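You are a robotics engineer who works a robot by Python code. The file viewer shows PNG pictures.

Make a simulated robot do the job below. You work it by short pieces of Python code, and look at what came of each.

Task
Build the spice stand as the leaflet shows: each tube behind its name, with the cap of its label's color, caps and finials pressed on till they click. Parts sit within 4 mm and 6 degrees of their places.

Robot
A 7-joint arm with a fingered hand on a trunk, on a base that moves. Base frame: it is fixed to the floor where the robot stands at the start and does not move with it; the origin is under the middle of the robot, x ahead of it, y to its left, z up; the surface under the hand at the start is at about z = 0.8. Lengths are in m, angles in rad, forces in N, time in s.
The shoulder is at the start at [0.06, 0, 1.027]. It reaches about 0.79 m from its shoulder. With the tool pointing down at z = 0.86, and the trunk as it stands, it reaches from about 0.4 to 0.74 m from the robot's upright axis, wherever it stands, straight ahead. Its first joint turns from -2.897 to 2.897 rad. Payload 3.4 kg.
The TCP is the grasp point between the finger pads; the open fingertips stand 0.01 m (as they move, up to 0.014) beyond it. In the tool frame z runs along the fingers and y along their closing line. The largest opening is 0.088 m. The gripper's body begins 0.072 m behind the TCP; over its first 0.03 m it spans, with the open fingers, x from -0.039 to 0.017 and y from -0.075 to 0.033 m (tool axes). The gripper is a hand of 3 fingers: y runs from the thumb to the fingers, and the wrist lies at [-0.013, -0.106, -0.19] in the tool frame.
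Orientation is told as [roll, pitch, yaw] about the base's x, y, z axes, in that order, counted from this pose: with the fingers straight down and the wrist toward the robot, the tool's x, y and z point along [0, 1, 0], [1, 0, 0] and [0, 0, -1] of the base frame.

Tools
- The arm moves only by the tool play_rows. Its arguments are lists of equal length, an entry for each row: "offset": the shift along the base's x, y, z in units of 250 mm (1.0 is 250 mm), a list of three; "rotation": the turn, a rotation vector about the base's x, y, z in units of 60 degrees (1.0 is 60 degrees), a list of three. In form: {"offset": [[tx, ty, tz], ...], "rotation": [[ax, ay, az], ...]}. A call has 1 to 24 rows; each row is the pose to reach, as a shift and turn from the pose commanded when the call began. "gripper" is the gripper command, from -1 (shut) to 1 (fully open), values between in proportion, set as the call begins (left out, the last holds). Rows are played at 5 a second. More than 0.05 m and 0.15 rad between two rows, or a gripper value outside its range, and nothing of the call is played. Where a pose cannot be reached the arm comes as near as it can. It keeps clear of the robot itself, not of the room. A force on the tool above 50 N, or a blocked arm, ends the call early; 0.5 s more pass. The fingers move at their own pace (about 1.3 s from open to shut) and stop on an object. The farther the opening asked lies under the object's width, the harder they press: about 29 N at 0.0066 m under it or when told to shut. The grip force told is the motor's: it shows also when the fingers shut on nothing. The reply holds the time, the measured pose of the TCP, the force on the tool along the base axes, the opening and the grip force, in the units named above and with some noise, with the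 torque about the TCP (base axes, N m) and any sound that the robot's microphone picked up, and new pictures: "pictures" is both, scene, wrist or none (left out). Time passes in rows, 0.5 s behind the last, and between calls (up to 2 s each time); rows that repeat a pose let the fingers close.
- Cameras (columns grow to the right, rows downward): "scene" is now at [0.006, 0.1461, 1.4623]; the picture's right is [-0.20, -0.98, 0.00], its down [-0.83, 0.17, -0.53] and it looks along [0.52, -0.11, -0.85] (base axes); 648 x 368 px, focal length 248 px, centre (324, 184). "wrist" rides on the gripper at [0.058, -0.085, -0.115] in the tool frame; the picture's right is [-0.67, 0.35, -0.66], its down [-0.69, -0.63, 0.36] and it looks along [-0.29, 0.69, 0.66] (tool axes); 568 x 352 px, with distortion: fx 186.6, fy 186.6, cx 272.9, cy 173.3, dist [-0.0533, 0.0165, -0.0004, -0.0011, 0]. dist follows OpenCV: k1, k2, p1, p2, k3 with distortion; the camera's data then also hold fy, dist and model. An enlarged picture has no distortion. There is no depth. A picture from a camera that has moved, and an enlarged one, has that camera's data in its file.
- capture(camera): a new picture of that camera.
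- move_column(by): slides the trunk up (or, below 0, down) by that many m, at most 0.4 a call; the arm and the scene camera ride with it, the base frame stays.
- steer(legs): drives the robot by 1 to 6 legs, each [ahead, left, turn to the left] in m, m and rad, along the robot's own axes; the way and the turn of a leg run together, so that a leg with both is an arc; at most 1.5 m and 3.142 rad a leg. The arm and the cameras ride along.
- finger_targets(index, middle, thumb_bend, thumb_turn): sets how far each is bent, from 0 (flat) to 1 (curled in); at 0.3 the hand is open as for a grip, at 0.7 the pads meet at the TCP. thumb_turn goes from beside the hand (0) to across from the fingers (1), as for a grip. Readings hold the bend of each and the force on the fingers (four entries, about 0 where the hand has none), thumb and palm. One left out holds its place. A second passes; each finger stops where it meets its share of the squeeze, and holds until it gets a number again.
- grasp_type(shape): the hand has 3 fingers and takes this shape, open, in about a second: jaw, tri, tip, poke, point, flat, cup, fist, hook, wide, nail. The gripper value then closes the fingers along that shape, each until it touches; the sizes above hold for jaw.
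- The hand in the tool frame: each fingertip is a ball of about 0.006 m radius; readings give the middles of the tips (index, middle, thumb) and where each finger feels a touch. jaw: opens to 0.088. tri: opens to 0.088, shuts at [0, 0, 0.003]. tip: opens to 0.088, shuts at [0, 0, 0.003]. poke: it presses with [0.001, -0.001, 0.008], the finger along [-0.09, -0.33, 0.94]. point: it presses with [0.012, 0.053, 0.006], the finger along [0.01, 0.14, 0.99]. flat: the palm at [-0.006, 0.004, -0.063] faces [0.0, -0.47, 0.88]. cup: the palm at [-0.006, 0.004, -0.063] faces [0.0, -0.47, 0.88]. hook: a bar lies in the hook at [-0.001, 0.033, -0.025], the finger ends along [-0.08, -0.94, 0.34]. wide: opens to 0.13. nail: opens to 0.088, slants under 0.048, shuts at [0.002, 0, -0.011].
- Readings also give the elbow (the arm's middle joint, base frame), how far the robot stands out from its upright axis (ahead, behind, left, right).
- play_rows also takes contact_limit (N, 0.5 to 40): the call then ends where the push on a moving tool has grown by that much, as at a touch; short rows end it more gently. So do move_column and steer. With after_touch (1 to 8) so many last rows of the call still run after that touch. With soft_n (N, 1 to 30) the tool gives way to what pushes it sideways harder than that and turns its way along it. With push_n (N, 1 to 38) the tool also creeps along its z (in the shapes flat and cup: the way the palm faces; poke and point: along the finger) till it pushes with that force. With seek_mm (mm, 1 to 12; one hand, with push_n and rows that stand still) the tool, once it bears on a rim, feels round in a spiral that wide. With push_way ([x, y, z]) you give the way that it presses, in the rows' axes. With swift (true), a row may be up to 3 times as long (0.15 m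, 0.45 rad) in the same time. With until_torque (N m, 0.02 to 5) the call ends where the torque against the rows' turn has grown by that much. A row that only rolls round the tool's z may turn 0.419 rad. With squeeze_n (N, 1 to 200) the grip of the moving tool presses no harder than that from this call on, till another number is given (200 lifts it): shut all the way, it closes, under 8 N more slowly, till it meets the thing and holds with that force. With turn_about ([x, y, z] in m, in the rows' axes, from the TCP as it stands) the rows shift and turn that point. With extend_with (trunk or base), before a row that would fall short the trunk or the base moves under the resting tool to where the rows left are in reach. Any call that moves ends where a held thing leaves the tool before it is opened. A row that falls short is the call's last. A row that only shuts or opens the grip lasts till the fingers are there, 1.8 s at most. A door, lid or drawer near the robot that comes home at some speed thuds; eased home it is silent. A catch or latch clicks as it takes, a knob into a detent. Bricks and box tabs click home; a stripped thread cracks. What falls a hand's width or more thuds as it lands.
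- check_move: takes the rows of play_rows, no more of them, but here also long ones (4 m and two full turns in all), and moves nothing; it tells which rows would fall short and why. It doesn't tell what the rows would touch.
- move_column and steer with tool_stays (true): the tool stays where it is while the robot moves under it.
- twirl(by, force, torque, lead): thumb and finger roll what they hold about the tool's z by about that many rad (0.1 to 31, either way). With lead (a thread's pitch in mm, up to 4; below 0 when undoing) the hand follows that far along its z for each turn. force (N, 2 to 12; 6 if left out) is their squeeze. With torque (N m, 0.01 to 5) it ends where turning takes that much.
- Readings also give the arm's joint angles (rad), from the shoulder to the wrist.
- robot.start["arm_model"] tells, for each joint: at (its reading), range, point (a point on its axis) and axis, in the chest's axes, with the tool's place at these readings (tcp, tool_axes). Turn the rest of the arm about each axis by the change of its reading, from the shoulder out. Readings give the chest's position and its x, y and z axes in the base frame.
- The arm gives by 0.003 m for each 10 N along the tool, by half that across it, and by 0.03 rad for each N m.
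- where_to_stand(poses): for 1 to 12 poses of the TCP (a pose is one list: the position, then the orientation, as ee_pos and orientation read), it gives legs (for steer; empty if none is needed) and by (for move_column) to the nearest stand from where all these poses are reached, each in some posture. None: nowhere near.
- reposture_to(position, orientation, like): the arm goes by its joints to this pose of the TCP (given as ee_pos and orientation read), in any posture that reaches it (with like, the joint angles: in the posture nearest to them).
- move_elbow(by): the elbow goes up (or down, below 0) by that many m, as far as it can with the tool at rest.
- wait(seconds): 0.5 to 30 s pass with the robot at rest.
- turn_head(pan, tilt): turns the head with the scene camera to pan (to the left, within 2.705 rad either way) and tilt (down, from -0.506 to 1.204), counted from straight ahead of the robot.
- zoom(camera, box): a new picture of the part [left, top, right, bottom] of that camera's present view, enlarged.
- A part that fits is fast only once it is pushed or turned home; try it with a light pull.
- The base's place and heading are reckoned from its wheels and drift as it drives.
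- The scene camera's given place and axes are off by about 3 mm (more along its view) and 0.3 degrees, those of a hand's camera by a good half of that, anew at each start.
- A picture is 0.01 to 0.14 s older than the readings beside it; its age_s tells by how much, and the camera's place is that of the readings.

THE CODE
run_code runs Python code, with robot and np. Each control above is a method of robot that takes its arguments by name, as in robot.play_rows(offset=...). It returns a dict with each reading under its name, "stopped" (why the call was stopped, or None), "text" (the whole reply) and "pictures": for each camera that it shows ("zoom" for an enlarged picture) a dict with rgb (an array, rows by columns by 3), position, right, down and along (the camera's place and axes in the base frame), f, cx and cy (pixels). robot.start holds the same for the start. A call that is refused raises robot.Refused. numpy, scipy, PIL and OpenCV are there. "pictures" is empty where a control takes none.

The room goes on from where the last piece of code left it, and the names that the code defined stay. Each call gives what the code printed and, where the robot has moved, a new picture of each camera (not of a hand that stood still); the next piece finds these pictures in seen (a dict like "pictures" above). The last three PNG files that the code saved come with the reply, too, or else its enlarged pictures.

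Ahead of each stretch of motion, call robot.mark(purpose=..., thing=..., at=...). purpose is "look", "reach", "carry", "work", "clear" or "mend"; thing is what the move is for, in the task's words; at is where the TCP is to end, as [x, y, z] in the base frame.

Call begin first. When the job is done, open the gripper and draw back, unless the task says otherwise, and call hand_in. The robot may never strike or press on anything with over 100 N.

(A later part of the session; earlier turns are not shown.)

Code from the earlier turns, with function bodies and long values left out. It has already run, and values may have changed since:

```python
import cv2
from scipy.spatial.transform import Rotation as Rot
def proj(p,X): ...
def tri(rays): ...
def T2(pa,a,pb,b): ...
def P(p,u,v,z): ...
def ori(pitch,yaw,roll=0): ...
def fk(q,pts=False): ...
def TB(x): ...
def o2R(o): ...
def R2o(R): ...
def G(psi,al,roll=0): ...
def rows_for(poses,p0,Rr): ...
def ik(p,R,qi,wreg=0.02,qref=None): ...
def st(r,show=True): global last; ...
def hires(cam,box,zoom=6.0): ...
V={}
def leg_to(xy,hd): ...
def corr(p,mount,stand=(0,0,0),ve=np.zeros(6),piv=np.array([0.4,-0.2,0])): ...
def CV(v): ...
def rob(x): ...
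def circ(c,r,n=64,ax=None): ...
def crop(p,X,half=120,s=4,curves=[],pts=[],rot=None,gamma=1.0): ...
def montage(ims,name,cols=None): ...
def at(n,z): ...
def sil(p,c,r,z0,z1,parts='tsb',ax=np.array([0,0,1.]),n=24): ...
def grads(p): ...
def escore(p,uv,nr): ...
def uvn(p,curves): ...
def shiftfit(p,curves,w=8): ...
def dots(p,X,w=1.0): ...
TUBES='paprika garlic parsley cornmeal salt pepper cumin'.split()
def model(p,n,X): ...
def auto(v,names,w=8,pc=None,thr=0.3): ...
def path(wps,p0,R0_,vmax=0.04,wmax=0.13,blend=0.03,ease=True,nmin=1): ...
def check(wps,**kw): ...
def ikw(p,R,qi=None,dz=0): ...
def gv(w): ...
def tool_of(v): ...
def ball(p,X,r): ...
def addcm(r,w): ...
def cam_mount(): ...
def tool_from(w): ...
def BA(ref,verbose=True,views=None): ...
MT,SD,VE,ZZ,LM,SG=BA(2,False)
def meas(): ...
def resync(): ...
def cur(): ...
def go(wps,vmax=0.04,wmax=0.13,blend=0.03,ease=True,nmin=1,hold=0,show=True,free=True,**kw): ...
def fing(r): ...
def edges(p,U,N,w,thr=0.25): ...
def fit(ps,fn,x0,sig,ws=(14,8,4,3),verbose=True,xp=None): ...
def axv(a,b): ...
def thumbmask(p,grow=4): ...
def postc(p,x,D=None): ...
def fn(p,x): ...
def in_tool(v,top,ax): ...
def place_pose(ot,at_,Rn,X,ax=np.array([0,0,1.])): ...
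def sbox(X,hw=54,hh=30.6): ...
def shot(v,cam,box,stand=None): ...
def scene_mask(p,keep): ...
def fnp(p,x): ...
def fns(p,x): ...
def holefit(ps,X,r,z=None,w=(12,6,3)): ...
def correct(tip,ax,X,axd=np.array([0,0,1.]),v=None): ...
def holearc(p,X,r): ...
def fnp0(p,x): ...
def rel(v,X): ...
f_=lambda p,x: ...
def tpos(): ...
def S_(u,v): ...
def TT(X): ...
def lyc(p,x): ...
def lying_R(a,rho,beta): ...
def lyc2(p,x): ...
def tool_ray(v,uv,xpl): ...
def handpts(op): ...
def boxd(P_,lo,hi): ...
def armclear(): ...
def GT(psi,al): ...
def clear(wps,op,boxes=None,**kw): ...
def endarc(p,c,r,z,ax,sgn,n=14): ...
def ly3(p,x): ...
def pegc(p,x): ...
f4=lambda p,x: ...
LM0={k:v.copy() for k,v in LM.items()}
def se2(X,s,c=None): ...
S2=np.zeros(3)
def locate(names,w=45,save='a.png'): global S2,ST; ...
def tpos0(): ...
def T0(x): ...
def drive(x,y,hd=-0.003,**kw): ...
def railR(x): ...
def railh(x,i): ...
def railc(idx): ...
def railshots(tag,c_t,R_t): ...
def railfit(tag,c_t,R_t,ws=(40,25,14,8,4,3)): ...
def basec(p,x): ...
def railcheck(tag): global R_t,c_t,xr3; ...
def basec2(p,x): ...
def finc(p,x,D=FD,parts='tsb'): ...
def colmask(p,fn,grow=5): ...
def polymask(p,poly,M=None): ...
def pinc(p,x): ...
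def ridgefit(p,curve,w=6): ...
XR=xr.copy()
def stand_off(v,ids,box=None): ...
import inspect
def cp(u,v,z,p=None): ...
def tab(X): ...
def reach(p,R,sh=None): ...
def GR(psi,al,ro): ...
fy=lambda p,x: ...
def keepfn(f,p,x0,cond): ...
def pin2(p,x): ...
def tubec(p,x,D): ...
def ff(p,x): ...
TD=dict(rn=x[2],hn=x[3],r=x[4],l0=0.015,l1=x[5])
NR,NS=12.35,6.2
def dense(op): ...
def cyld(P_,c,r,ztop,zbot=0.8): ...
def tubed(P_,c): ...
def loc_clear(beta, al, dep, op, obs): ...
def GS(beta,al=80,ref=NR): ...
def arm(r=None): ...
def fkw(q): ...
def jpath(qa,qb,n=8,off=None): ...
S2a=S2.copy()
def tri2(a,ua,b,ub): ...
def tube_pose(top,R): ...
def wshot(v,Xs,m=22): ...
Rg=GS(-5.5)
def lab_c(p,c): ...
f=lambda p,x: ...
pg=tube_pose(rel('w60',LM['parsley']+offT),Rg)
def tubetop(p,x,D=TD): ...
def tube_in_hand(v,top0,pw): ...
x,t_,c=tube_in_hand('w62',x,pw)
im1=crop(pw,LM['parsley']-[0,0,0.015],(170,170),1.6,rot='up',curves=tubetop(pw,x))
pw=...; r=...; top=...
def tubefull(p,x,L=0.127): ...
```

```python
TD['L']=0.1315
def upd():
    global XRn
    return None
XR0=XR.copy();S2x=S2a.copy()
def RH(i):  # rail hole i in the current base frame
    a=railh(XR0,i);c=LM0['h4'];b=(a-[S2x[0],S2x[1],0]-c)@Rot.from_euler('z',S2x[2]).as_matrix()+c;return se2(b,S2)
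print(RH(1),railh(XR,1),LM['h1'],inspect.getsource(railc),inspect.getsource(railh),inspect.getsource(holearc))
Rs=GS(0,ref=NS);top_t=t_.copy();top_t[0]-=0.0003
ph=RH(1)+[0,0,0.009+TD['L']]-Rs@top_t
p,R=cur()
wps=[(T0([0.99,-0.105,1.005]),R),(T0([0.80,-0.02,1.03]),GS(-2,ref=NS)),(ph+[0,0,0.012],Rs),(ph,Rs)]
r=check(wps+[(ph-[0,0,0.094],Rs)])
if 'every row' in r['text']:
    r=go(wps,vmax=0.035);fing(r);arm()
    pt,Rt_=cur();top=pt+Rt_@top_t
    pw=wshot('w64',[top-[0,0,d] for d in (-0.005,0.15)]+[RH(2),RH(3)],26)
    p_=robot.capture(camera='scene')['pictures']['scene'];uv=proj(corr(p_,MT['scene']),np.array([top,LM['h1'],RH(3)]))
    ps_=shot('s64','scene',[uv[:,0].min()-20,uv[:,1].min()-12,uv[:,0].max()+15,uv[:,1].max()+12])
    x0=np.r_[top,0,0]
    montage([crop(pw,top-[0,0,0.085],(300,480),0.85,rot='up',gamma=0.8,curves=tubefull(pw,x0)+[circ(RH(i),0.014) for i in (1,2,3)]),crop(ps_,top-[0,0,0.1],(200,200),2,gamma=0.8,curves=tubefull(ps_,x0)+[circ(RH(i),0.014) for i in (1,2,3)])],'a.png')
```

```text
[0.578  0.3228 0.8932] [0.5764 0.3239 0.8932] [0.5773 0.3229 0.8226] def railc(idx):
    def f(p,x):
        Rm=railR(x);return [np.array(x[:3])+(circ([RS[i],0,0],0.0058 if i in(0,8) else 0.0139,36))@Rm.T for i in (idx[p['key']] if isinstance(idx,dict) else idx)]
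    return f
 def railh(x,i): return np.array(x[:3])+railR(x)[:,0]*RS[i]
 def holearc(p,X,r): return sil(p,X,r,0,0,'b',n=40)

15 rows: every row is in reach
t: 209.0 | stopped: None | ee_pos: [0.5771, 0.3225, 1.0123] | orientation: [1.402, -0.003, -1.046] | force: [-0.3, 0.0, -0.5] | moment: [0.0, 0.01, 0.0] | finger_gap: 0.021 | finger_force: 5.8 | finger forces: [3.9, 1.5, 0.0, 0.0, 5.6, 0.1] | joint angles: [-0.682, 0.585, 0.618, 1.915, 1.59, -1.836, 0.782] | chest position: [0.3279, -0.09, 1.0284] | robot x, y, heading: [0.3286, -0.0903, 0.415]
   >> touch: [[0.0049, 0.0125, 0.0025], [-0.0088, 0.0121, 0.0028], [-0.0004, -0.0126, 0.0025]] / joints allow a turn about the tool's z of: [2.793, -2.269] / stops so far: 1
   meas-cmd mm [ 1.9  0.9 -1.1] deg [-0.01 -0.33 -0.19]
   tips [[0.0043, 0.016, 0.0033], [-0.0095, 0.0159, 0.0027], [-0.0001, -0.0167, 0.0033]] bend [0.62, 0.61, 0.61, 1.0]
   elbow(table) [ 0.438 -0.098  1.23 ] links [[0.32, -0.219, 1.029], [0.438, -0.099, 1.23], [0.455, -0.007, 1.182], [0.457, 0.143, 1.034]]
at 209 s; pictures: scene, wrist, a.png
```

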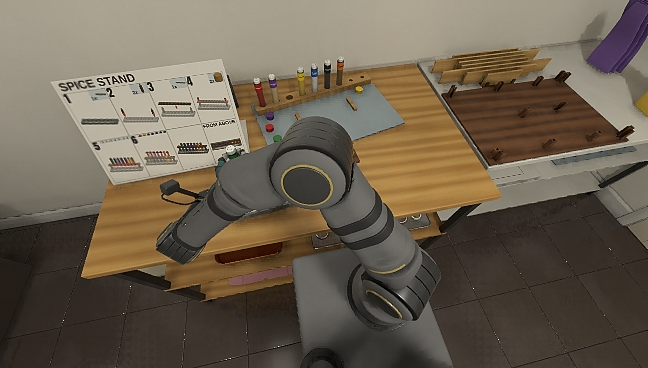

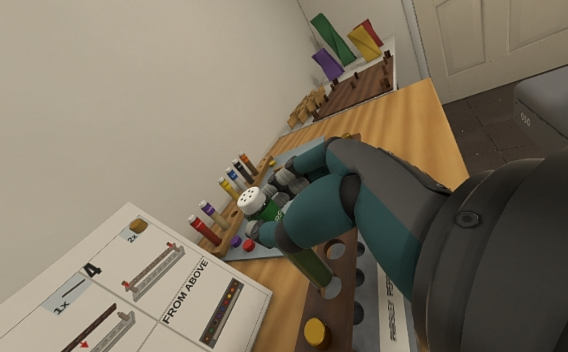

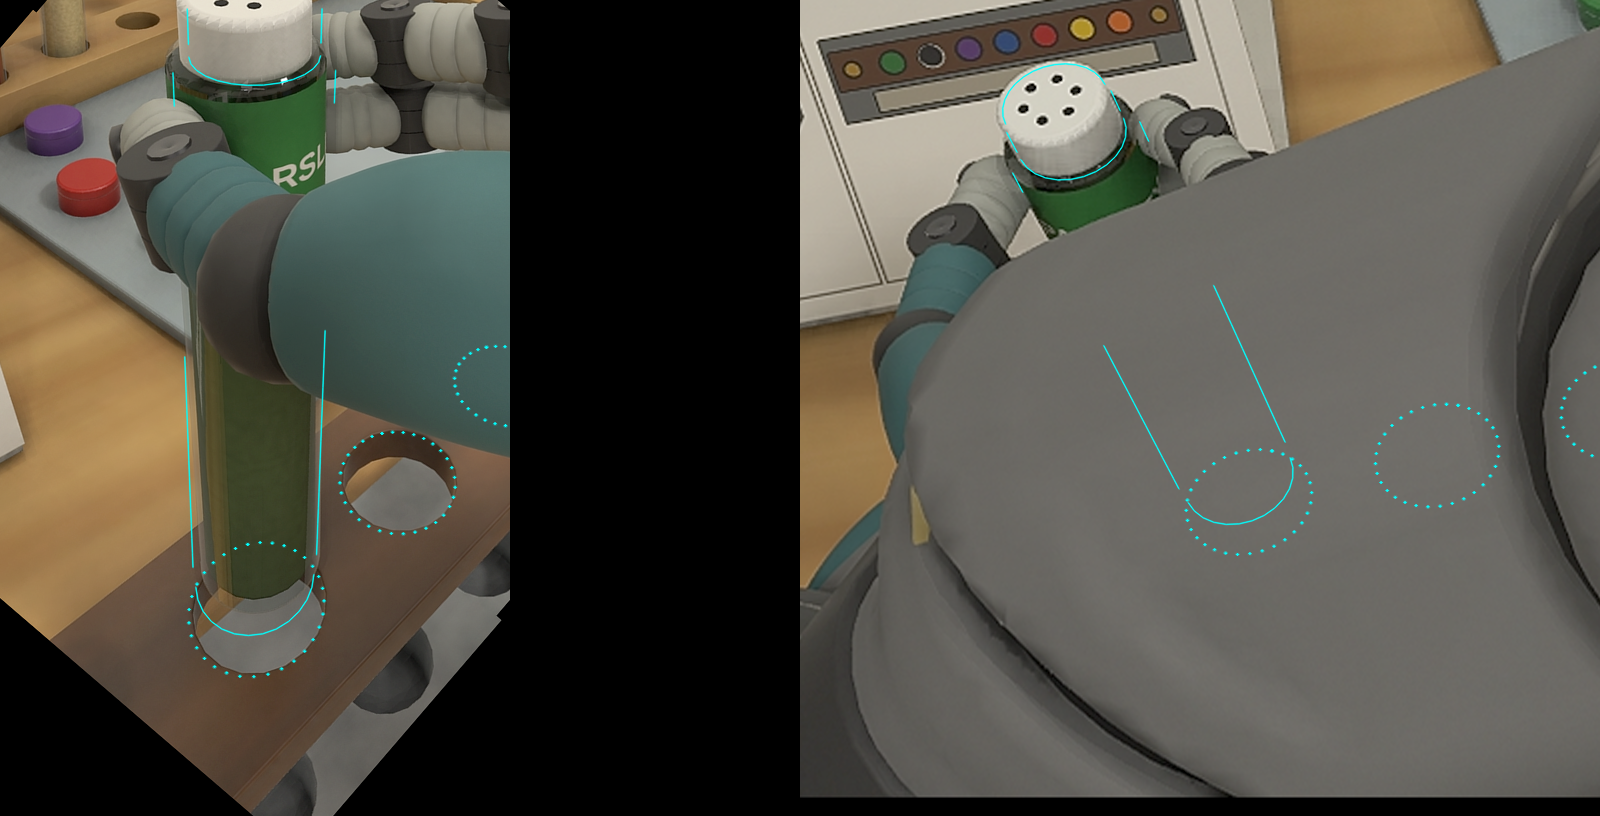

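```python
def tubein(p,x,ri=None,Ls=None):
    ax=axv(x[3],x[4]);c=np.array(x[:3]);ri=ri or TD['ri'];Ls=Ls or TD['Ls']
    return tubetop(p,x[:5])+sil(p,c,ri,-Ls+0.003,-0.072,'l',ax,16)+sil(p,c,ri,-Ls+0.003,-0.080,'r',ax,16)+sil(p,c,ri,-Ls,0,'b',ax,16)
p63=CV('w63');pt,Rt_=tool_from(V['w63']);t63=pt+Rt_@t_
x63=fit([p63],lambda p,x:tubein(p,x,x[5],x[6]),np.r_[t63,0,0,0.011,0.128],[.002,.002,.002,.01,.01,.001,.004],ws=(16,10,6,4,3));print(x63,np.degrees(x63[3:5]))
TD['ri'],TD['Ls']=x63[5:]
pt,Rt_=tool_from(V['w64']);t64=pt+Rt_@t_
x64=fit([pw],lambda p,x:tubein(p,x,TD['ri'],x[5]),np.r_[t64,-0.02,0.02,TD['Ls']],[.002,.002,.002,.1,.1,.01],ws=(24,16,10,6,4,3));print(x64,np.degrees(x64[3:5]))
x64b=fit([pw],tubein,x64[:5],[.002,.002,.002,.1,.1],ws=(10,6,4,3));print(x64b,np.degrees(x64b[3:5]))
for v,x in (('w63',x63),('w64',x64),('w64',x64b)): print(in_tool(v,x[:3],axv(x[3],x[4])))
montage([crop(p63,t63-[0,0,0.105],(130,190),2,rot='up',gamma=0.7,curves=tubein(p63,x63)),crop(pw,t64-[0,0,0.105],(150,190),2,rot='up',gamma=0.7,curves=tubein(pw,x64b))],'a.png')
```

```text
fit n [92] inl 88 med 0.16 sig [0.0008 0.0001 0.0004 0.0153 0.0023 0.0002 0.0028]
[1.0041 0.3355 0.9856 0.0308 0.005  0.0111 0.1252] [1.7649 0.287 ]
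   fit n [91] inl 67 med 0.59 sig [0.0008 0.0001 0.0004 0.0118 0.0016 0.0015]
[0.5791 0.3246 1.0335 0.0462 0.0213 0.1164] [2.6466 1.2214]
   fit n [79] inl 57 med 0.65 sig [0.0007 0.0001 0.0004 0.0118 0.0017]
[0.579  0.3247 1.0336 0.0398 0.0219] [2.2789 1.2552]
(array([ 0.0203, -0.0001, -0.0001]), array([ 0.989 ,  0.0155, -0.1474]))
(array([ 0.0204, -0.0019, -0.0015]), array([ 0.9928,  0.0077, -0.1196]))
(array([ 0.0205, -0.0019, -0.0016]), array([ 0.9922,  0.004 , -0.1248]))
at 209 s; pictures: a.png
```

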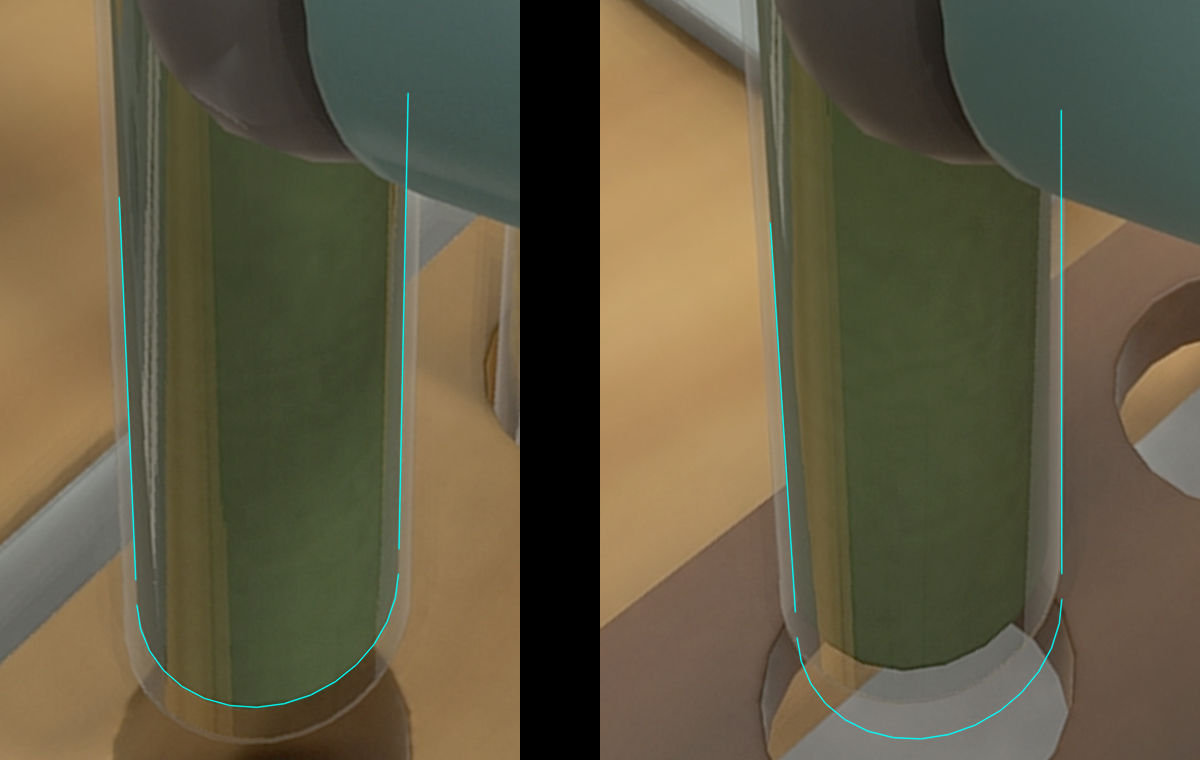

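```python
from scipy.ndimage import map_coordinates,gaussian_filter
def escore(p,cs):
    if 'gg' not in p:
        g=gaussian_filter(p['rgb'].astype(np.float32),(1.2,1.2,0));p['gg']=(np.gradient(g,axis=1),np.gradient(g,axis=0))
    s=0
    for c in cs:
        U=proj(p,c);T=np.gradient(U,axis=0);T/=np.linalg.norm(T,axis=1)[:,None]+1e-9;v=np.zeros((len(U),3))
        for k in range(3): v[:,k]=-T[:,1]*map_coordinates(p['gg'][0][...,k],[U[:,1],U[:,0]],order=1)+T[:,0]*map_coordinates(p['gg'][1][...,k],[U[:,1],U[:,0]],order=1)
        s+=np.sqrt(np.linalg.norm(v,axis=1)).sum()
    return s
def lowc(p,x,outer=True):
    ax=axv(x[3],x[4]);c=np.array(x[:3]);ri,Ls=TD['ri'],TD['Ls']
    o=sil(p,c,ri,-Ls+0.003,-0.072,'l',ax,12)+sil(p,c,ri,-Ls+0.003,-0.084,'r',ax,12)+sil(p,c,ri,-Ls,0,'b',ax,24)
    if outer: o+=sil(p,c,0.0124,-Ls+0.003,-0.072,'l',ax,6)+sil(p,c,0.0124,-Ls+0.003,-0.084,'r',ax,6)
    return o
def held_tube(v,pw,t0,rng=0.09):
    pt,Rt_=tool_from(V[v]);xt=fit([pw],tubetop,pt+Rt_@t0,[.002,.002,.002],ws=(20,12,8,4),verbose=False)
    best=max((escore(pw,lowc(pw,np.r_[xt,a,b])),a,b) for a in np.arange(-rng,rng,0.005) for b in np.arange(-rng,rng,0.005))
    x=fit([pw],lambda p,x:tubetop(p,x)+lowc(p,x,False),np.r_[xt,best[1:]],[.002,.002,.002,.05,.05],ws=(4,3,3))
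    ax=axv(x[3],x[4]);t_,a_=in_tool(v,x[:3],ax);print('   tilt deg',np.degrees(x[3:]).round(2),'top_t',t_,'ax_t',a_,'axis at x=0',(t_-a_*t_[0]/a_[0])[1:]);return x,ax,t_,a_
for Ls in (0.1252,0.128):
    TD['Ls']=Ls;print(Ls)
    xa,_,_,_=held_tube('w63',p63,t_);xb,axb,tb,ab=held_tube('w64',pw,t_)
montage([crop(p63,t63-[0,0,0.105],(130,190),2,rot='up',gamma=0.7,curves=lowc(p63,xa)),crop(pw,t64-[0,0,0.105],(150,190),2,rot='up',gamma=0.7,curves=lowc(pw,xb)),crop(pw,t64-[0,0,0.015],(150,190),2,rot='up',gamma=0.8,curves=tubetop(pw,xb))],'a.png')
```

```text
0.1252
   fit n [91] inl 87 med 0.21 sig [0.0006 0.0001 0.0003 0.0037 0.0011]
   tilt deg [1.78 0.28] top_t [ 0.0203 -0.0001 -0.0001] ax_t [ 0.989   0.0156 -0.1473] axis at x=0 [-0.0004  0.003 ]
   fit n [92] inl 82 med 0.29 sig [0.0007 0.0001 0.0003 0.0047 0.0013]
   tilt deg [-0.29  1.28] top_t [ 0.0199 -0.0013 -0.0008] ax_t [ 0.9865 -0.0189 -0.1629] axis at x=0 [-0.0009  0.0025]
0.128
   fit n [92] inl 78 med 0.48 sig [0.0008 0.0001 0.0003 0.0051 0.0013]
   tilt deg [0.85 0.37] top_t [ 0.0202 -0.0002 -0.0001] ax_t [ 0.987   0.0061 -0.1603] axis at x=0 [-0.0003  0.0032]
   fit n [92] inl 75 med 0.44 sig [0.0007 0.0001 0.0003 0.0041 0.0015]
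   tilt deg [-1.14  1.34] top_t [ 0.0198 -0.0013 -0.0007] ax_t [ 0.9842 -0.0272 -0.175 ] axis at x=0 [-0.0007  0.0028]
at 209 s; pictures: a.png
```

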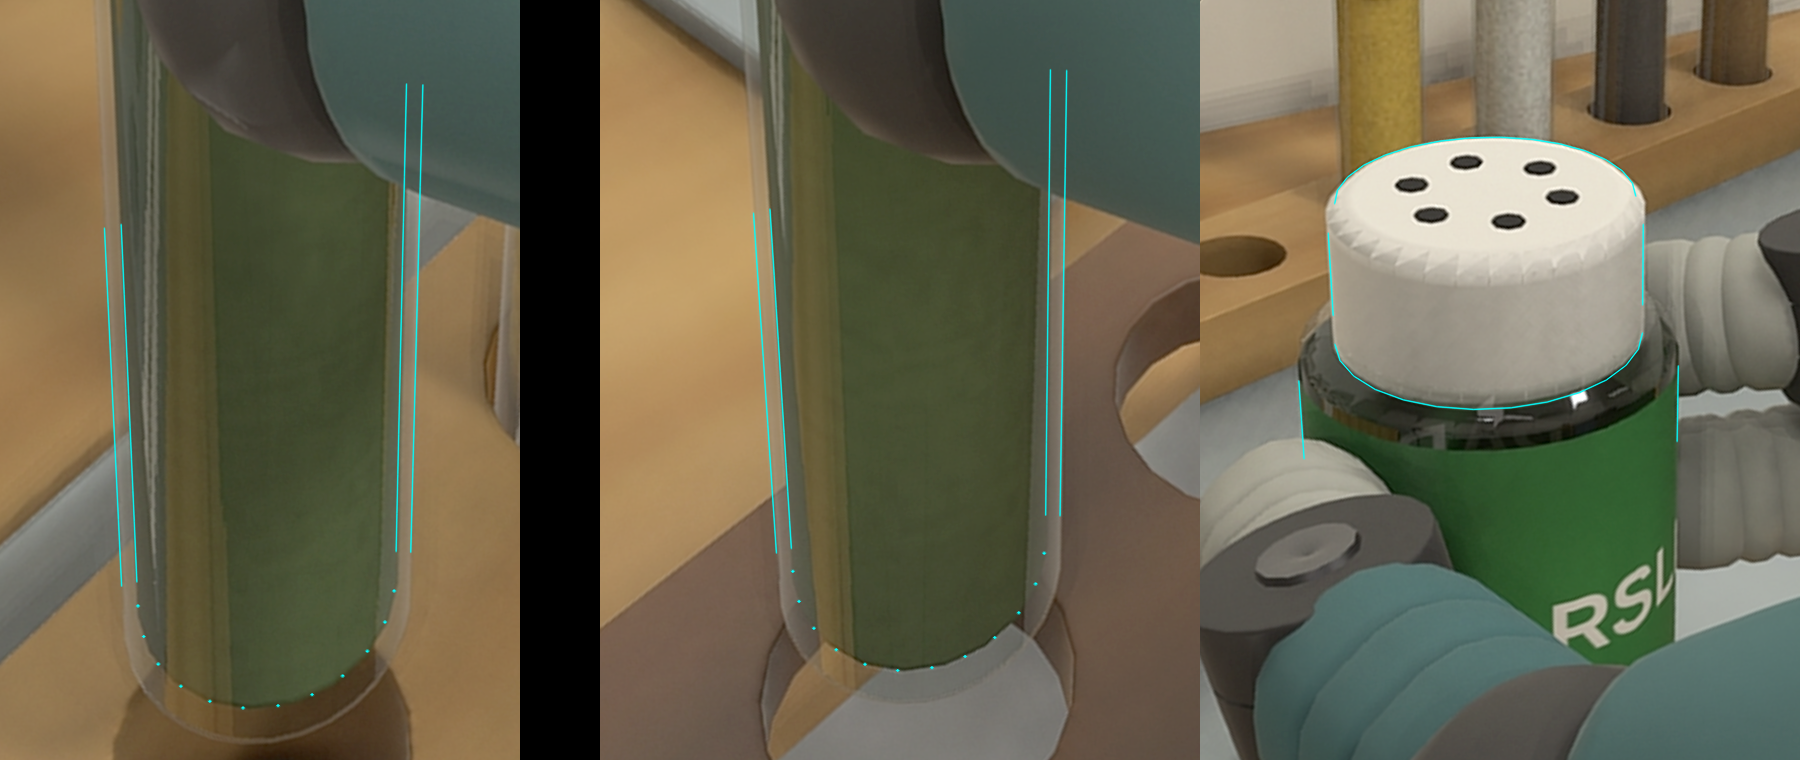

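```python
p61=CV('w61')
def sides(p,x,ri,z0=-0.100):
    ax=axv(x[3],x[4]);c=np.array(x[:3]);return sil(p,c,ri,z0,-0.070,'l',ax,40)+sil(p,c,ri,z0,-0.084,'r',ax,40)
x61=fit([p61],tubetop,LM['parsley'],[.002,.002,.002],ws=(20,12,8,4))
vd=x61-p61['position'];vd[2]=0;vd/=np.linalg.norm(vd);lat=np.array([-vd[1],vd[0]])
y=fit([p61],lambda p,y:sides(p,np.r_[x61,lat*y[0]],y[1]),[0,0.0111],[.01,.001],ws=(4,3,3));print(y);ri=y[1]
ims=[crop(p61,x61-[0,0,0.095],(130,150),2,rot='up',gamma=0.7,curves=sides(p61,np.r_[x61,lat*y[0]],ri))]
for v,p,xx in (('w63',p63,xa),('w64',pw,xb)):
    xt=fit([p],tubetop,xx[:3],[.002,.002,.002],ws=(6,4,3),verbose=False)
    z=fit([p],lambda p,y:sides(p,np.r_[xt,y],ri),xx[3:5],[.2,.2],ws=(3,3,3))
    l=fit([p],lambda p,y:sil(p,xt,ri,-y[0],0,'b',axv(*z),30),[0.127],[.02],ws=(14,6,3),verbose=False)
    print(v,np.degrees(z),l,in_tool(v,xt,axv(*z)))
    ims.append(crop(p,xt-[0,0,0.105],(130,150),2,rot='up',gamma=0.7,curves=sides(p,np.r_[xt,z],ri)))
p_=CV('s63');ims.append(crop(p_,t63-[0,0,0.08],(130,150),2,gamma=0.7,curves=tubefull(p_,np.r_[xa,0.13])))
montage(ims,'a.png',4)
```

```text
fit n [49] inl 41 med 0.46 sig [0.0007 0.0001 0.0003]
   fit n [58] inl 50 med 0.07 sig [0.0006 0.0001]
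[-0.0002  0.0112]
   fit n [64] inl 64 med 0.05 sig [0.0055 0.0007]
w63 [1.2174 0.3044] [0.1266] (array([ 0.02  , -0.    , -0.0001]), array([ 0.9878,  0.0103, -0.1554]))
   fit n [60] inl 60 med 0.05 sig [0.0058 0.0007]
w64 [-1.0777  1.247 ] [0.1275] (array([ 0.0199, -0.0012, -0.001 ]), array([ 0.9843, -0.0252, -0.1749]))
at 209 s; pictures: none, as the robot has not moved
```

```python
TD.update(Ls=0.127,L=0.131,ri=0.01115)
def polyN(p,pts):  # raw wrist pixels -> mask in view p
    w=robot.capture(camera='wrist')['pictures']['wrist'];K=np.array([[186.6,0,272.9],[0,186.6,173.3],[0,0,1]])
    n=cv2.undistortPoints(np.array(pts,np.float64)[:,None],K,np.array([-0.0533,0.0165,-0.0004,-0.0011,0]))[:,0];return n
HANDP=polyN(pw,[(236,200),(250,183),(262,186),(262,178),(290,155),(325,137),(345,138),(400,160),(455,192),(568,150),(568,352),(425,352),(412,302),(385,270),(356,227),(335,240),(312,250),(336,283),(322,296),(280,254),(262,250),(243,236),(246,218)])
def visible(p,X,poly=HANDP):
    d=np.array(X)-p['position'];n=np.c_[d@p['right'],d@p['down']]/(d@p['along'])[:,None];U=proj(p,X);H,W=p['rgb'].shape[:2]
    P32=(poly*1000).astype(np.float32)
    return np.array([cv2.pointPolygonTest(P32,tuple((q*1000).astype(float)),True)<-6 and 8<u[0]<W-8 and 8<u[1]<H-8 for q,u in zip(n,U)])
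def splitvis(p,f,x0,poly=HANDP):
    sel=[]
    for j,c in enumerate(f(p,x0)):
        k=visible(p,c,poly);i=0
        while i<len(k):
            if k[i]:
                e=i
                while e<len(k) and k[e]: e+=1
                if e-i>=3: sel.append((j,i,e))
                i=e
            else: i+=1
    def g(p,x):
        cs=f(p,x);return [cs[j][a:b] for j,a,b in sel]
    return g
def holes_off(pw,ids,poly=HANDP,zs=0.0012):
    f=lambda p,x:[circ(RH(i)+x,0.0139,48) for i in ids];g=splitvis(pw,f,np.zeros(3),poly)
    x=fit([pw],g,np.zeros(3),[.003,.003,zs],ws=(16,9,5,3));return x,g(pw,x)
xb,axb,tb,ab=held_tube('w64',pw,t_);bot=xb[:3]-axb*TD['L']
o,cs=holes_off(pw,[1,2]);print('holes off',o,'bottom-rail hole',bot-RH(1)-o,'bottom - base hole',bot-LM['h1']-o)
f=lambda p,x:[holearc(p,LM['h%d'%i]+x,0.0135)[0] for i in (1,)]
montage([crop(pw,RH(1)-[0,0,0.0],(330,260),1.6,rot='up',gamma=0.7,curves=cs+lowc(pw,xb)+[(circ(LM['h%d'%i]+o,0.0135),(255,0,255)) for i in (1,2)])],'a.png')
```

```text
fit n [92] inl 83 med 0.4 sig [0.0007 0.0001 0.0003 0.004  0.0015]
   tilt deg [-0.87  1.35] top_t [ 0.0198 -0.0013 -0.0008] ax_t [ 0.985  -0.0249 -0.1709] axis at x=0 [-0.0008  0.0027]
   fit n [67] inl 64 med 0.41 sig [0.0005 0.0002 0.0007]
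holes off [ 0.0003 -0.0007  0.0002] bottom-rail hole [ 0.0036 -0.0007  0.0085] bottom - base hole [ 0.0043 -0.0008  0.079 ]
at 209 s; pictures: a.png
```

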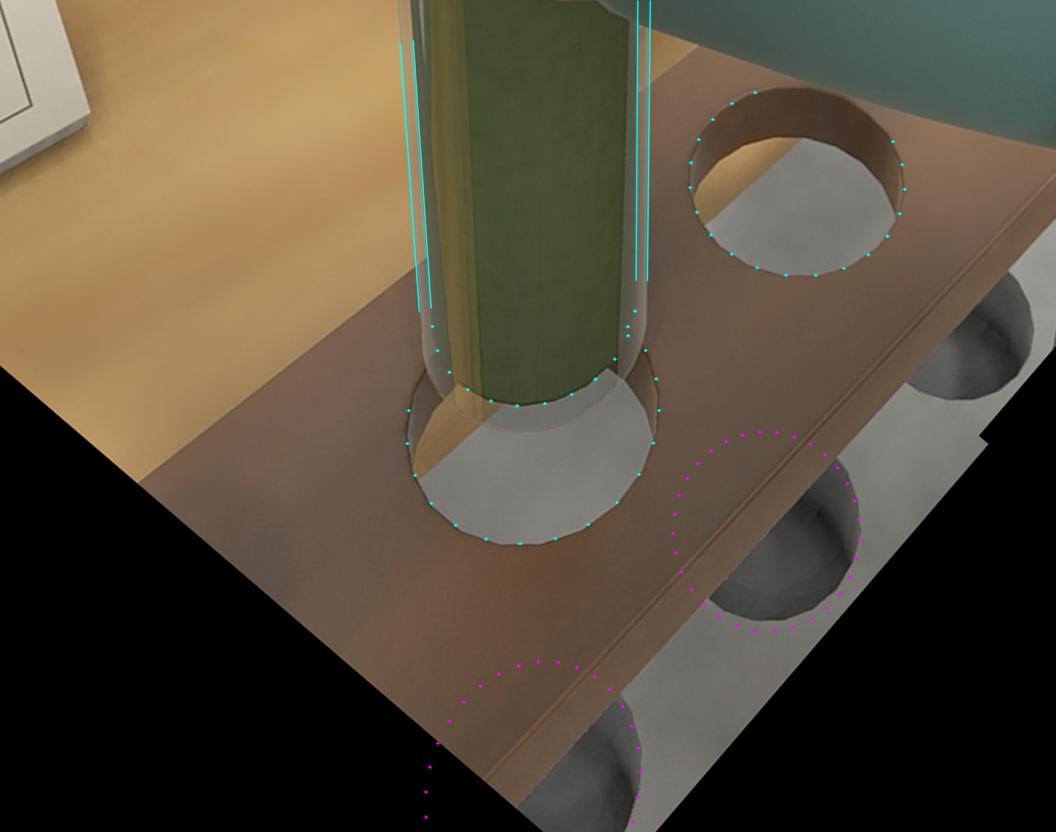

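```python
def joint_off(pw,ids,bids,poly=HANDP):
    def barc(p,X):
        c=circ(X,0.0134,48);n=T0([-1,-0.11,0])-T0([0,0,0]);n/=np.linalg.norm(n)
        # keep the part not hidden by the rail
        cam=np.array(p['position']);t=(0.8825-cam[2])/(c[:,2]-cam[2]);q=cam+(c-cam)*t[:,None];return c,((q-RH(4))@n>0.026)
    ks={i:barc(pw,LM['h%d'%i])[1] for i in bids}
    def order(k):
        i0=np.argmin(k);idx=np.roll(np.arange(len(k)),-i0);return idx[k[idx]]
    f=lambda p,x:[circ(RH(i)+x[:3],0.0139,48) for i in ids]+[circ(LM['h%d'%i]+[x[0],x[1],x[2]+x[3]],0.0134,48)[order(ks[i])] for i in bids if ks[i].sum()>3]
    g=splitvis(pw,f,np.zeros(4),poly);x=fit([pw],g,np.zeros(4),[.003,.003,.0012,.002],ws=(16,9,5,3));return x,g(pw,x)
o4,cs=joint_off(pw,[1,2],[1,2,3]);print(o4)
o=np.array([0.0008,-0.0008,-0.0005])
tgt=0.5*(RH(1)+np.r_[LM['h1'][:2],RH(1)[2]])+o+[0,0,0.003]
pn,Rn=correct(bot,axb,tgt,v='w64')
r=go([(pn,Rn)],nmin=3);fing(r)
pw=wshot('w65',[top-[0,0,d] for d in (-0.005,0.15)]+[RH(2),LM['h1'],LM['h2']],24)
xb,axb,tb,ab=held_tube('w65',pw,tb,0.05);bot=xb[:3]-axb*TD['L']
o4,cs=joint_off(pw,[1,2],[1,2,3]);o=o4[:3];print('holes off',o4,'bottom-rail hole',bot-RH(1)-o,'bottom - base hole',bot-LM['h1']-o)
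montage([crop(pw,RH(1)-[0,0,0.01],(330,260),1.6,rot='up',gamma=0.7,curves=cs+lowc(pw,xb))],'a.png')
```

```text
fit n [82] inl 76 med 0.41 sig [0.0004 0.0002 0.0006 0.0004]
[ 0.0005 -0.0008  0.      0.0018]
t: 210.1 | stopped: None | ee_pos: [0.5742, 0.3192, 1.0069] | orientation: [1.399, 0.026, -1.04] | force: [0.3, -0.1, -0.6] | moment: [0.03, 0.0, 0.01] | finger_gap: 0.021 | finger_force: 5.9 | finger forces: [4.3, 1.1, 0.0, 0.1, 5.4, 0.0] | joint angles: [-0.675, 0.578, 0.628, 1.937, 1.602, -1.819, 0.817] | chest position: [0.3279, -0.09, 1.0284] | robot x, y, heading: [0.3286, -0.0903, 0.415]
   >> touch: [[0.0044, 0.0121, 0.0029], [-0.0088, 0.0121, 0.0042], [0.0003, -0.013, 0.0018]] / joints allow a turn about the tool's z of: [2.793, -2.269] / stops so far: 1
   meas-cmd mm [-0.1  0.1 -0.2] deg [ 0.02 -0.07  0.24]
   tips [[0.005, 0.0154, 0.0033], [-0.0091, 0.0177, 0.0031], [0.0007, -0.018, 0.0019]] bend [0.62, 0.6, 0.61, 1.0]
   fit n [93] inl 83 med 0.38 sig [0.0007 0.0001 0.0003 0.0042 0.0014]
   tilt deg [ 0.02 -1.19] top_t [ 0.0201 -0.0007 -0.0009] ax_t [ 0.983  -0.0094 -0.1835] axis at x=0 [-0.0005  0.0029]
   fit n [93] inl 89 med 0.29 sig [0.0004 0.0002 0.0007 0.0003]
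holes off [-0.0008  0.0003 -0.0013  0.0014] bottom-rail hole [-0.0002  0.0013  0.0044] bottom - base hole [0.0006 0.0012 0.0749]
at 210 s; pictures: scene, wrist, a.png
```

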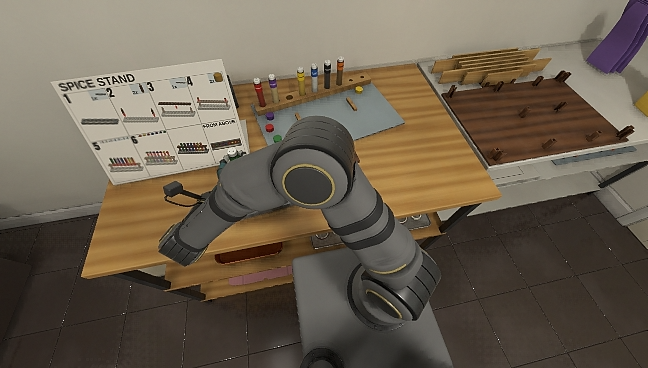

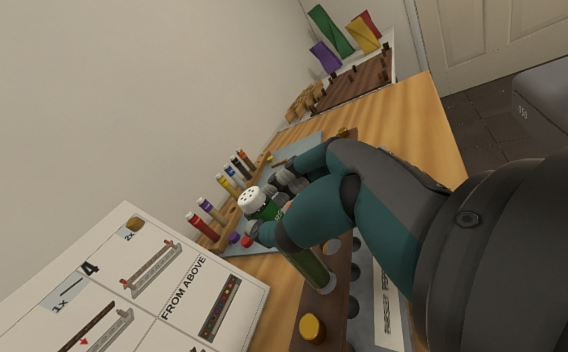

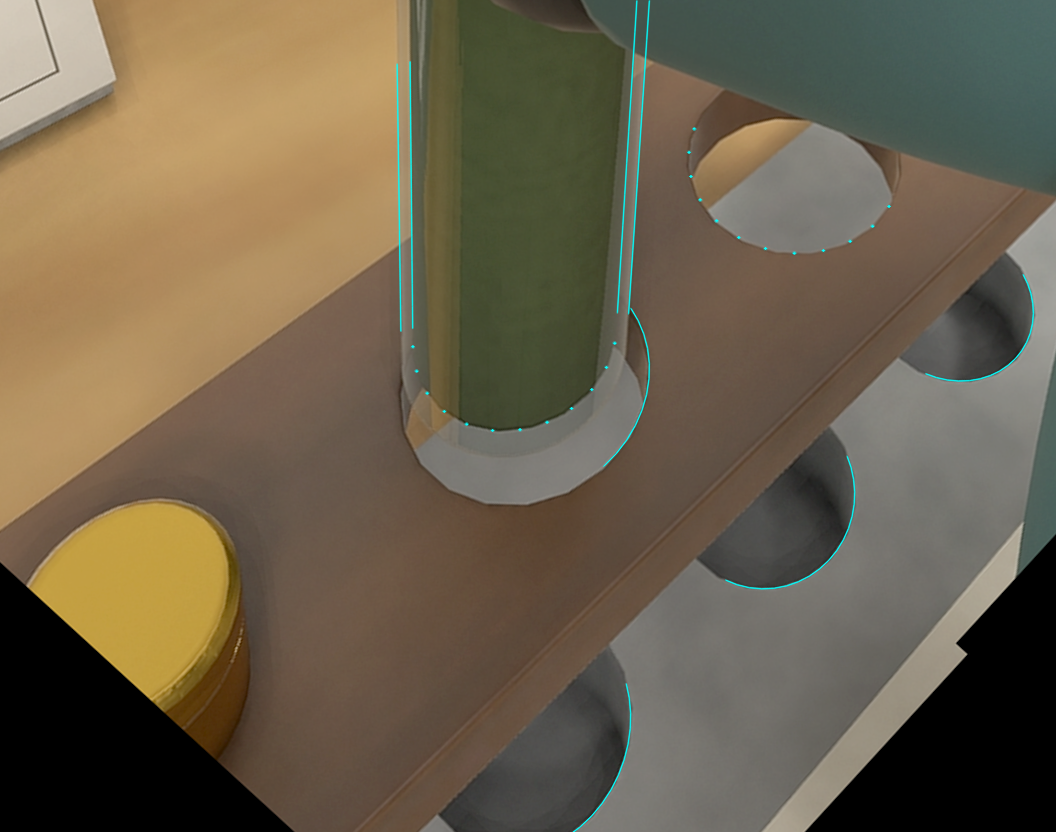

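```python
def look_tube(v,i,t0,rng=0.05,show=True):
    pt,Rt_=cur();top=pt+Rt_@t0;ids=[j for j in (i,i+1) if j<=7];bids=[j for j in (i,i+1,i+2) if j<=7]
    pw=wshot(v,[top-[0,0,d] for d in (-0.005,0.15)]+[RH(ids[-1])]+[LM['h%d'%j] for j in bids[:2]],24)
    xb,axb,tb,ab=held_tube(v,pw,t0,rng);bot=xb[:3]-axb*TD['L']
    o4,cs=joint_off(pw,ids,bids);o=o4[:3];print('   holes off',o4,'bottom-rail hole',bot-RH(i)-o,'bottom - base hole',bot-LM['h%d'%i]-o)
    if show: montage([crop(pw,RH(i)-[0,0,0.005],(300,260),1.5,rot='up',gamma=0.7,curves=cs+lowc(pw,xb)),crop(pw,xb[:3]-[0,0,0.015],(150,190),2,rot='up',gamma=0.8,curves=tubetop(pw,xb))],'a.png')
    return dict(v=v,bot=bot,ax=axb,t=tb,a=ab,o=o,top=xb[:3],pw=pw)
m=look_tube('w66',1,tb)
```

```text
fit n [93] inl 82 med 0.4 sig [0.0007 0.0001 0.0003 0.0041 0.0014]
   tilt deg [ 0.07 -1.2 ] top_t [ 0.02   -0.0006 -0.0007] ax_t [ 0.9831 -0.0088 -0.1828] axis at x=0 [-0.0004  0.003 ]
   fit n [93] inl 88 med 0.32 sig [0.0005 0.0002 0.0007 0.0004]
   holes off [-0.0008  0.0003 -0.0014  0.0014] bottom-rail hole [-0.0002  0.0013  0.0044] bottom - base hole [0.0005 0.0012 0.0749]
at 210 s; pictures: a.png
```

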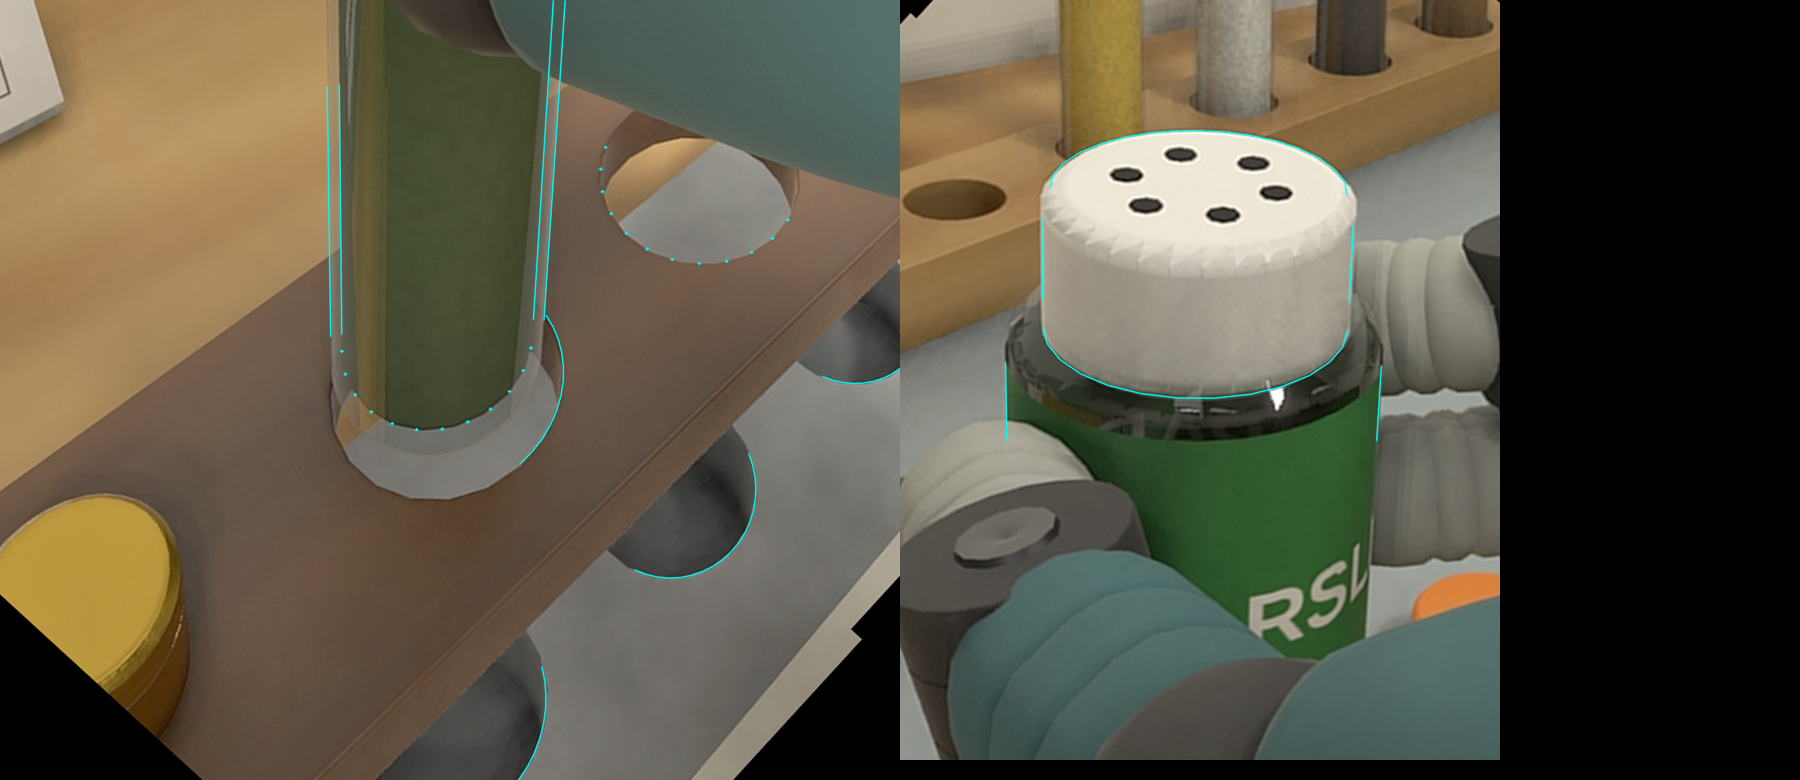

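```python
def insert(m,i,depth=0.088,lim=2.5):
    tgt=0.5*(RH(i)+np.r_[LM['h%d'%i][:2],RH(i)[2]])+m['o'];tgt[2]=m['bot'][2]-0.001
    pn,Rn=correct(m['bot'],m['ax'],tgt,v=m['v']);h=tgt[2]-(RH(i)[2]+m['o'][2])
    db=np.r_[LM['h%d'%i][:2]-RH(i)[:2],0]*0.5
    r=go([(pn,Rn),(pn-[0,0,h+0.006],Rn),(pn+db-[0,0,h+0.06],Rn),(pn+db-[0,0,h+depth],Rn)],vmax=0.005,wmax=0.012,blend=0.002,ease=False,contact_limit=lim);fing(r)
    print('   bottom below rail top mm',round((pn[2]-h-cur()[0][2])*1000,1));return r
def after(v,i,t0):
    pt,Rt_=cur();top=pt+Rt_@t0
    pw=wshot(v,[top+[0,0,0.005],LM['h%d'%i]-[0,0,0.005],LM['h%d'%min(i+1,7)]],30)
    xt=fit([pw],tubetop,tool_from(V[v])[0]+tool_from(V[v])[1]@t0,[.002,.002,.002],ws=(20,12,8,4),verbose=False);print('   top',xt,'top - hole',xt-LM['h%d'%i],'in tool',in_tool(v,xt,np.array([0,0,1.]))[0])
    montage([crop(pw,top-[0,0,0.055],(260,400),1.0,rot='up',gamma=0.8,curves=tubetop(pw,xt))],'a.png');return xt
r=insert(m,1);xt=after('w67',1,m['t'])
```

```text
t: 215.2 | stopped: stopped in row 21: the force on the tool changed by as much as was asked; the commanded pose now lies on the row's line, as far along as the tool got | ee_pos: [0.5745, 0.3214, 0.9171] | orientation: [1.388, 0.012, -1.041] | force: [0.2, 0.8, -0.2] | moment: [0.02, 0.01, 0.0] | finger_gap: 0.0212 | finger_force: 6.1 | finger forces: [4.2, 1.3, 0.0, 0.0, 5.8, 0.1] | joint angles: [-0.82, 0.81, 0.456, 1.885, 1.59, -1.773, 1.0] | chest position: [0.3269, -0.0902, 1.0271] | robot x, y, heading: [0.3286, -0.0903, 0.415]
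   >> touch: [[0.005, 0.0118, 0.0026], [-0.0088, 0.0123, 0.0036], [0.0004, -0.0133, 0.0019]] / joints allow a turn about the tool's z of: [2.094, -1.571] / stops so far: 1 / stopped in row 21: the force on the tool changed by as much as was asked; the commanded pose now lies on the row's line, as far along as the tool got
   meas-cmd mm [ 0.2 -0.6  2.6] deg [0.19 0.07 0.07]
   tips [[0.005, 0.0154, 0.0033], [-0.0085, 0.0158, 0.0033], [0.0007, -0.018, 0.0019]] bend [0.62, 0.61, 0.61, 1.0]
   bottom below rail top mm 85.4
   top [0.5759 0.3207 0.9384] top - hole [-0.0014 -0.0022  0.1158] in tool [ 0.0206 -0.0007 -0.001 ]
at 215 s; pictures: scene, wrist, a.png
```

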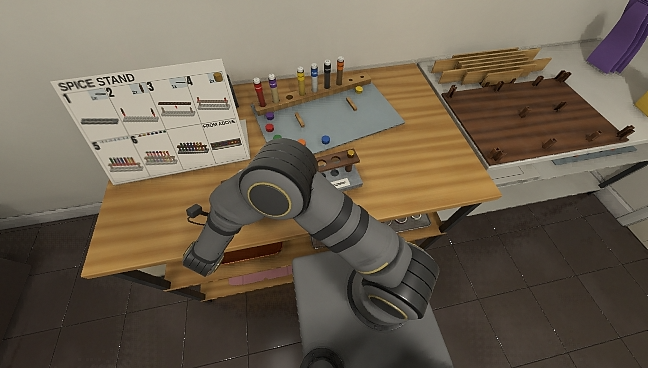

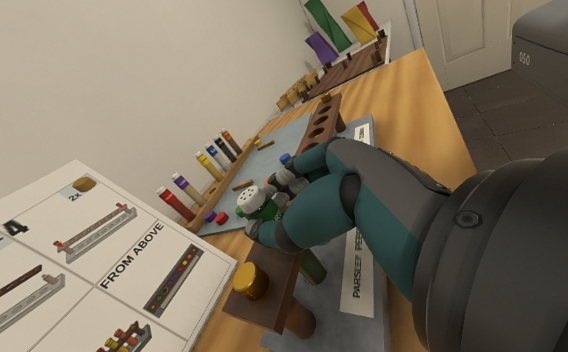

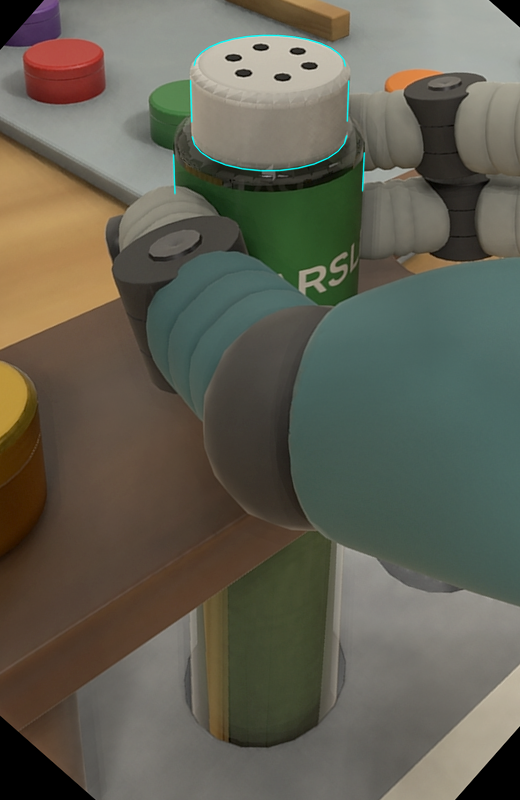

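```python
placed=[1];inrack=[n for n in TUBES if n!='parsley']
def allclear(wps,op,held=None):
    H,rr,lab=dense(op);out={}
    obs={('h%d'%i):(lambda P_,i=i:tubed(P_,np.r_[LM['h%d'%i][:2],0.9385])) for i in placed}
    obs.update({n:(lambda P_,n=n:tubed(P_,LM[n])) for n in inrack})
    for k in ('hL','hR'): obs['fin'+k]=lambda P_,k=k:cyld(P_,LM[k],0.01,0.9085)
    a=T0([0.806,0.062,0.802]);b=T0([0.954,0.068,1.065]);ey=T0([0,1,0])-T0([0,0,0])
    def lf(P_):
        u=(b-a)/np.linalg.norm(b-a);d=P_-a;s=np.clip(d@u,0,np.linalg.norm(b-a));t=np.clip(d@ey,0,0.45);return np.linalg.norm(d-s[:,None]*u-t[:,None]*ey,axis=1)
    obs['leaflet']=lf
    for p,R in path(wps,*cur(),vmax=0.004,wmax=0.03,ease=False,blend=0.02):
        W_=p+H@R.T
        for k,f in obs.items():
            d=f(W_)-rr
            if k not in out or d.min()<out[k][0]: out[k]=(float(d.min()),lab[d.argmin()])
    print('   clear mm',{k:(round(v[0]*1000,1),str(v[1])) for k,v in out.items() if v[0]<0.03})
def to_tube(name,beta,al=80,mids=None,op=0.031,run=True):
    global Rg,pg
    p,R=cur();Rg=GS(beta,al);pg=tube_pose(LM[name],Rg);ph=pg+[0,0,0.041]
    mid=0.55*p+0.45*ph;mid[2]=1.005
    wps=[(p+[0,0,0.055],R)]+(mids or [(mid,Rot.from_matrix([R,Rg]).mean().as_matrix())])+[(ph+[0,0,0.022]-0.045*np.r_[Rg[:2,2],0],Rg),(ph,Rg)]
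    allclear(wps+[(pg,Rg)],op);r=check(wps+[(pg,Rg)])
    if run and 'every row' in r['text']:
        robot.mark(purpose='reach',thing=name+' tube',at=list(pg))
        r=go(wps,vmax=0.038,blend=0.03);arm()
    return r
def hover_fit(v,name):
    i=['paprika','garlic','parsley','cornmeal','salt','pepper','cumin'].index(name);L=['paprika','garlic','parsley','cornmeal','salt','pepper','cumin'][i-1] if i else None
    ns=[name]+([L] if L in inrack else [])
    pw=wshot(v,[LM[n]-[0,0,d] for n in ns for d in (0,0.11)])
    def f(p,x):
        c=LM[name]+x;o=lab_c(p,c)+sil(p,c,TD['ri'],-0.100,-0.046,'s',n=14)+[holearc(p,np.r_[c[:2],0.832+x[2]],0.0139)[0][4:-4]][:0]
        o+=sil(p,c,TD['rn']-0.0005,0,-0.0005,'t',n=30)[:1]
        o[-1]=o[-1][8:14] if 0 else o[-1]
        return o[:-1]+(tubec(p,LM[L]+x,TD) if L in inrack else [])
    x=fit([pw],f,np.zeros(3),[.002,.002,.001],ws=(10,6,4,3));X=rel(v,LM[name]+x);print('   off',x,'tracked',X-LM[name])
    montage([crop(pw,LM[name]-[0,0,0.04],(400,330),1.1,rot='up',gamma=0.8,curves=f(pw,x)+[(c,(255,0,255)) for c in tubetop(pw,LM[name]+x)[:1]])],'a.png');return X
robot.mark(purpose='clear',thing='parsley tube',at=list(cur()[0]+[0,0,0.055]))
r=go([cur()],gripper=gv(0.031),free=False);fing(r)
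r=to_tube('pepper',-5.5)
X=hover_fit('w68','pepper')
```

```text
t: 216.5 | stopped: None | ee_pos: [0.5745, 0.3214, 0.9171] | orientation: [1.388, 0.01, -1.041] | force: [0.0, -0.7, -0.3] | moment: [-0.03, -0.02, 0.01] | finger_gap: 0.0293 | finger_force: 0.0 | finger forces: [0.0, 0.0, 0.0, 0.0, 0.0, 0.0] | joint angles: [-0.82, 0.81, 0.456, 1.885, 1.59, -1.773, 0.998] | chest position: [0.3269, -0.0902, 1.0271] | robot x, y, heading: [0.3286, -0.0903, 0.415]
   >> mean force: [-0.09, 0.11, 0.13] / joints allow a turn about the tool's z of: [2.094, -1.571] / stops so far: 1
   meas-cmd mm [ 0. -0. -0.] deg [-0.06 -0.03 -0.  ]
   tips [[0.0044, 0.0209, 0.0031], [-0.0102, 0.0206, 0.0031], [0.0006, -0.0212, 0.0034]] bend [0.57, 0.56, 0.57, 1.0]
   clear mm {'h1': (2.3, 'thumb'), 'salt': (2.5, 'thumb'), 'pepper': (2.5, 'thumb'), 'cumin': (1.8, 'idx'), 'finhL': (10.0, 'thumb')}
18 rows: every row is in reach
t: 220.7 | stopped: None | ee_pos: [1.0952, 0.2057, 0.9604] | orientation: [1.391, 0.0, -1.036] | force: [-0.1, 0.3, 0.4] | moment: [0.0, -0.03, 0.0] | finger_gap: 0.03 | finger_force: 0.1 | finger forces: [0.0, 0.0, 0.0, 0.0, 0.0, 0.0] | joint angles: [-0.045, 1.312, 0.099, 0.625, 1.22, -0.658, 0.307] | chest position: [0.3285, -0.0917, 1.0261] | robot x, y, heading: [0.3286, -0.0903, 0.415]
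   >> joints allow a turn about the tool's z of: [0.524, -1.222] / stops so far: 1
   meas-cmd mm [ 0.8 -0.7  0. ] deg [-0.17  0.22 -0.22]
   elbow(table) [ 0.579 -0.207  1.06 ] links [[0.32, -0.221, 1.026], [0.58, -0.207, 1.06], [0.685, -0.2, 1.056], [0.881, -0.18, 0.981]]
   fit n [100] inl 72 med 0.63 sig [0.0002 0.0001 0.0003]
   off [ 0.0003 -0.0005  0.0009] tracked [-0.0006 -0.0004  0.001 ]
at 221 s; pictures: scene, wrist, a.png
```

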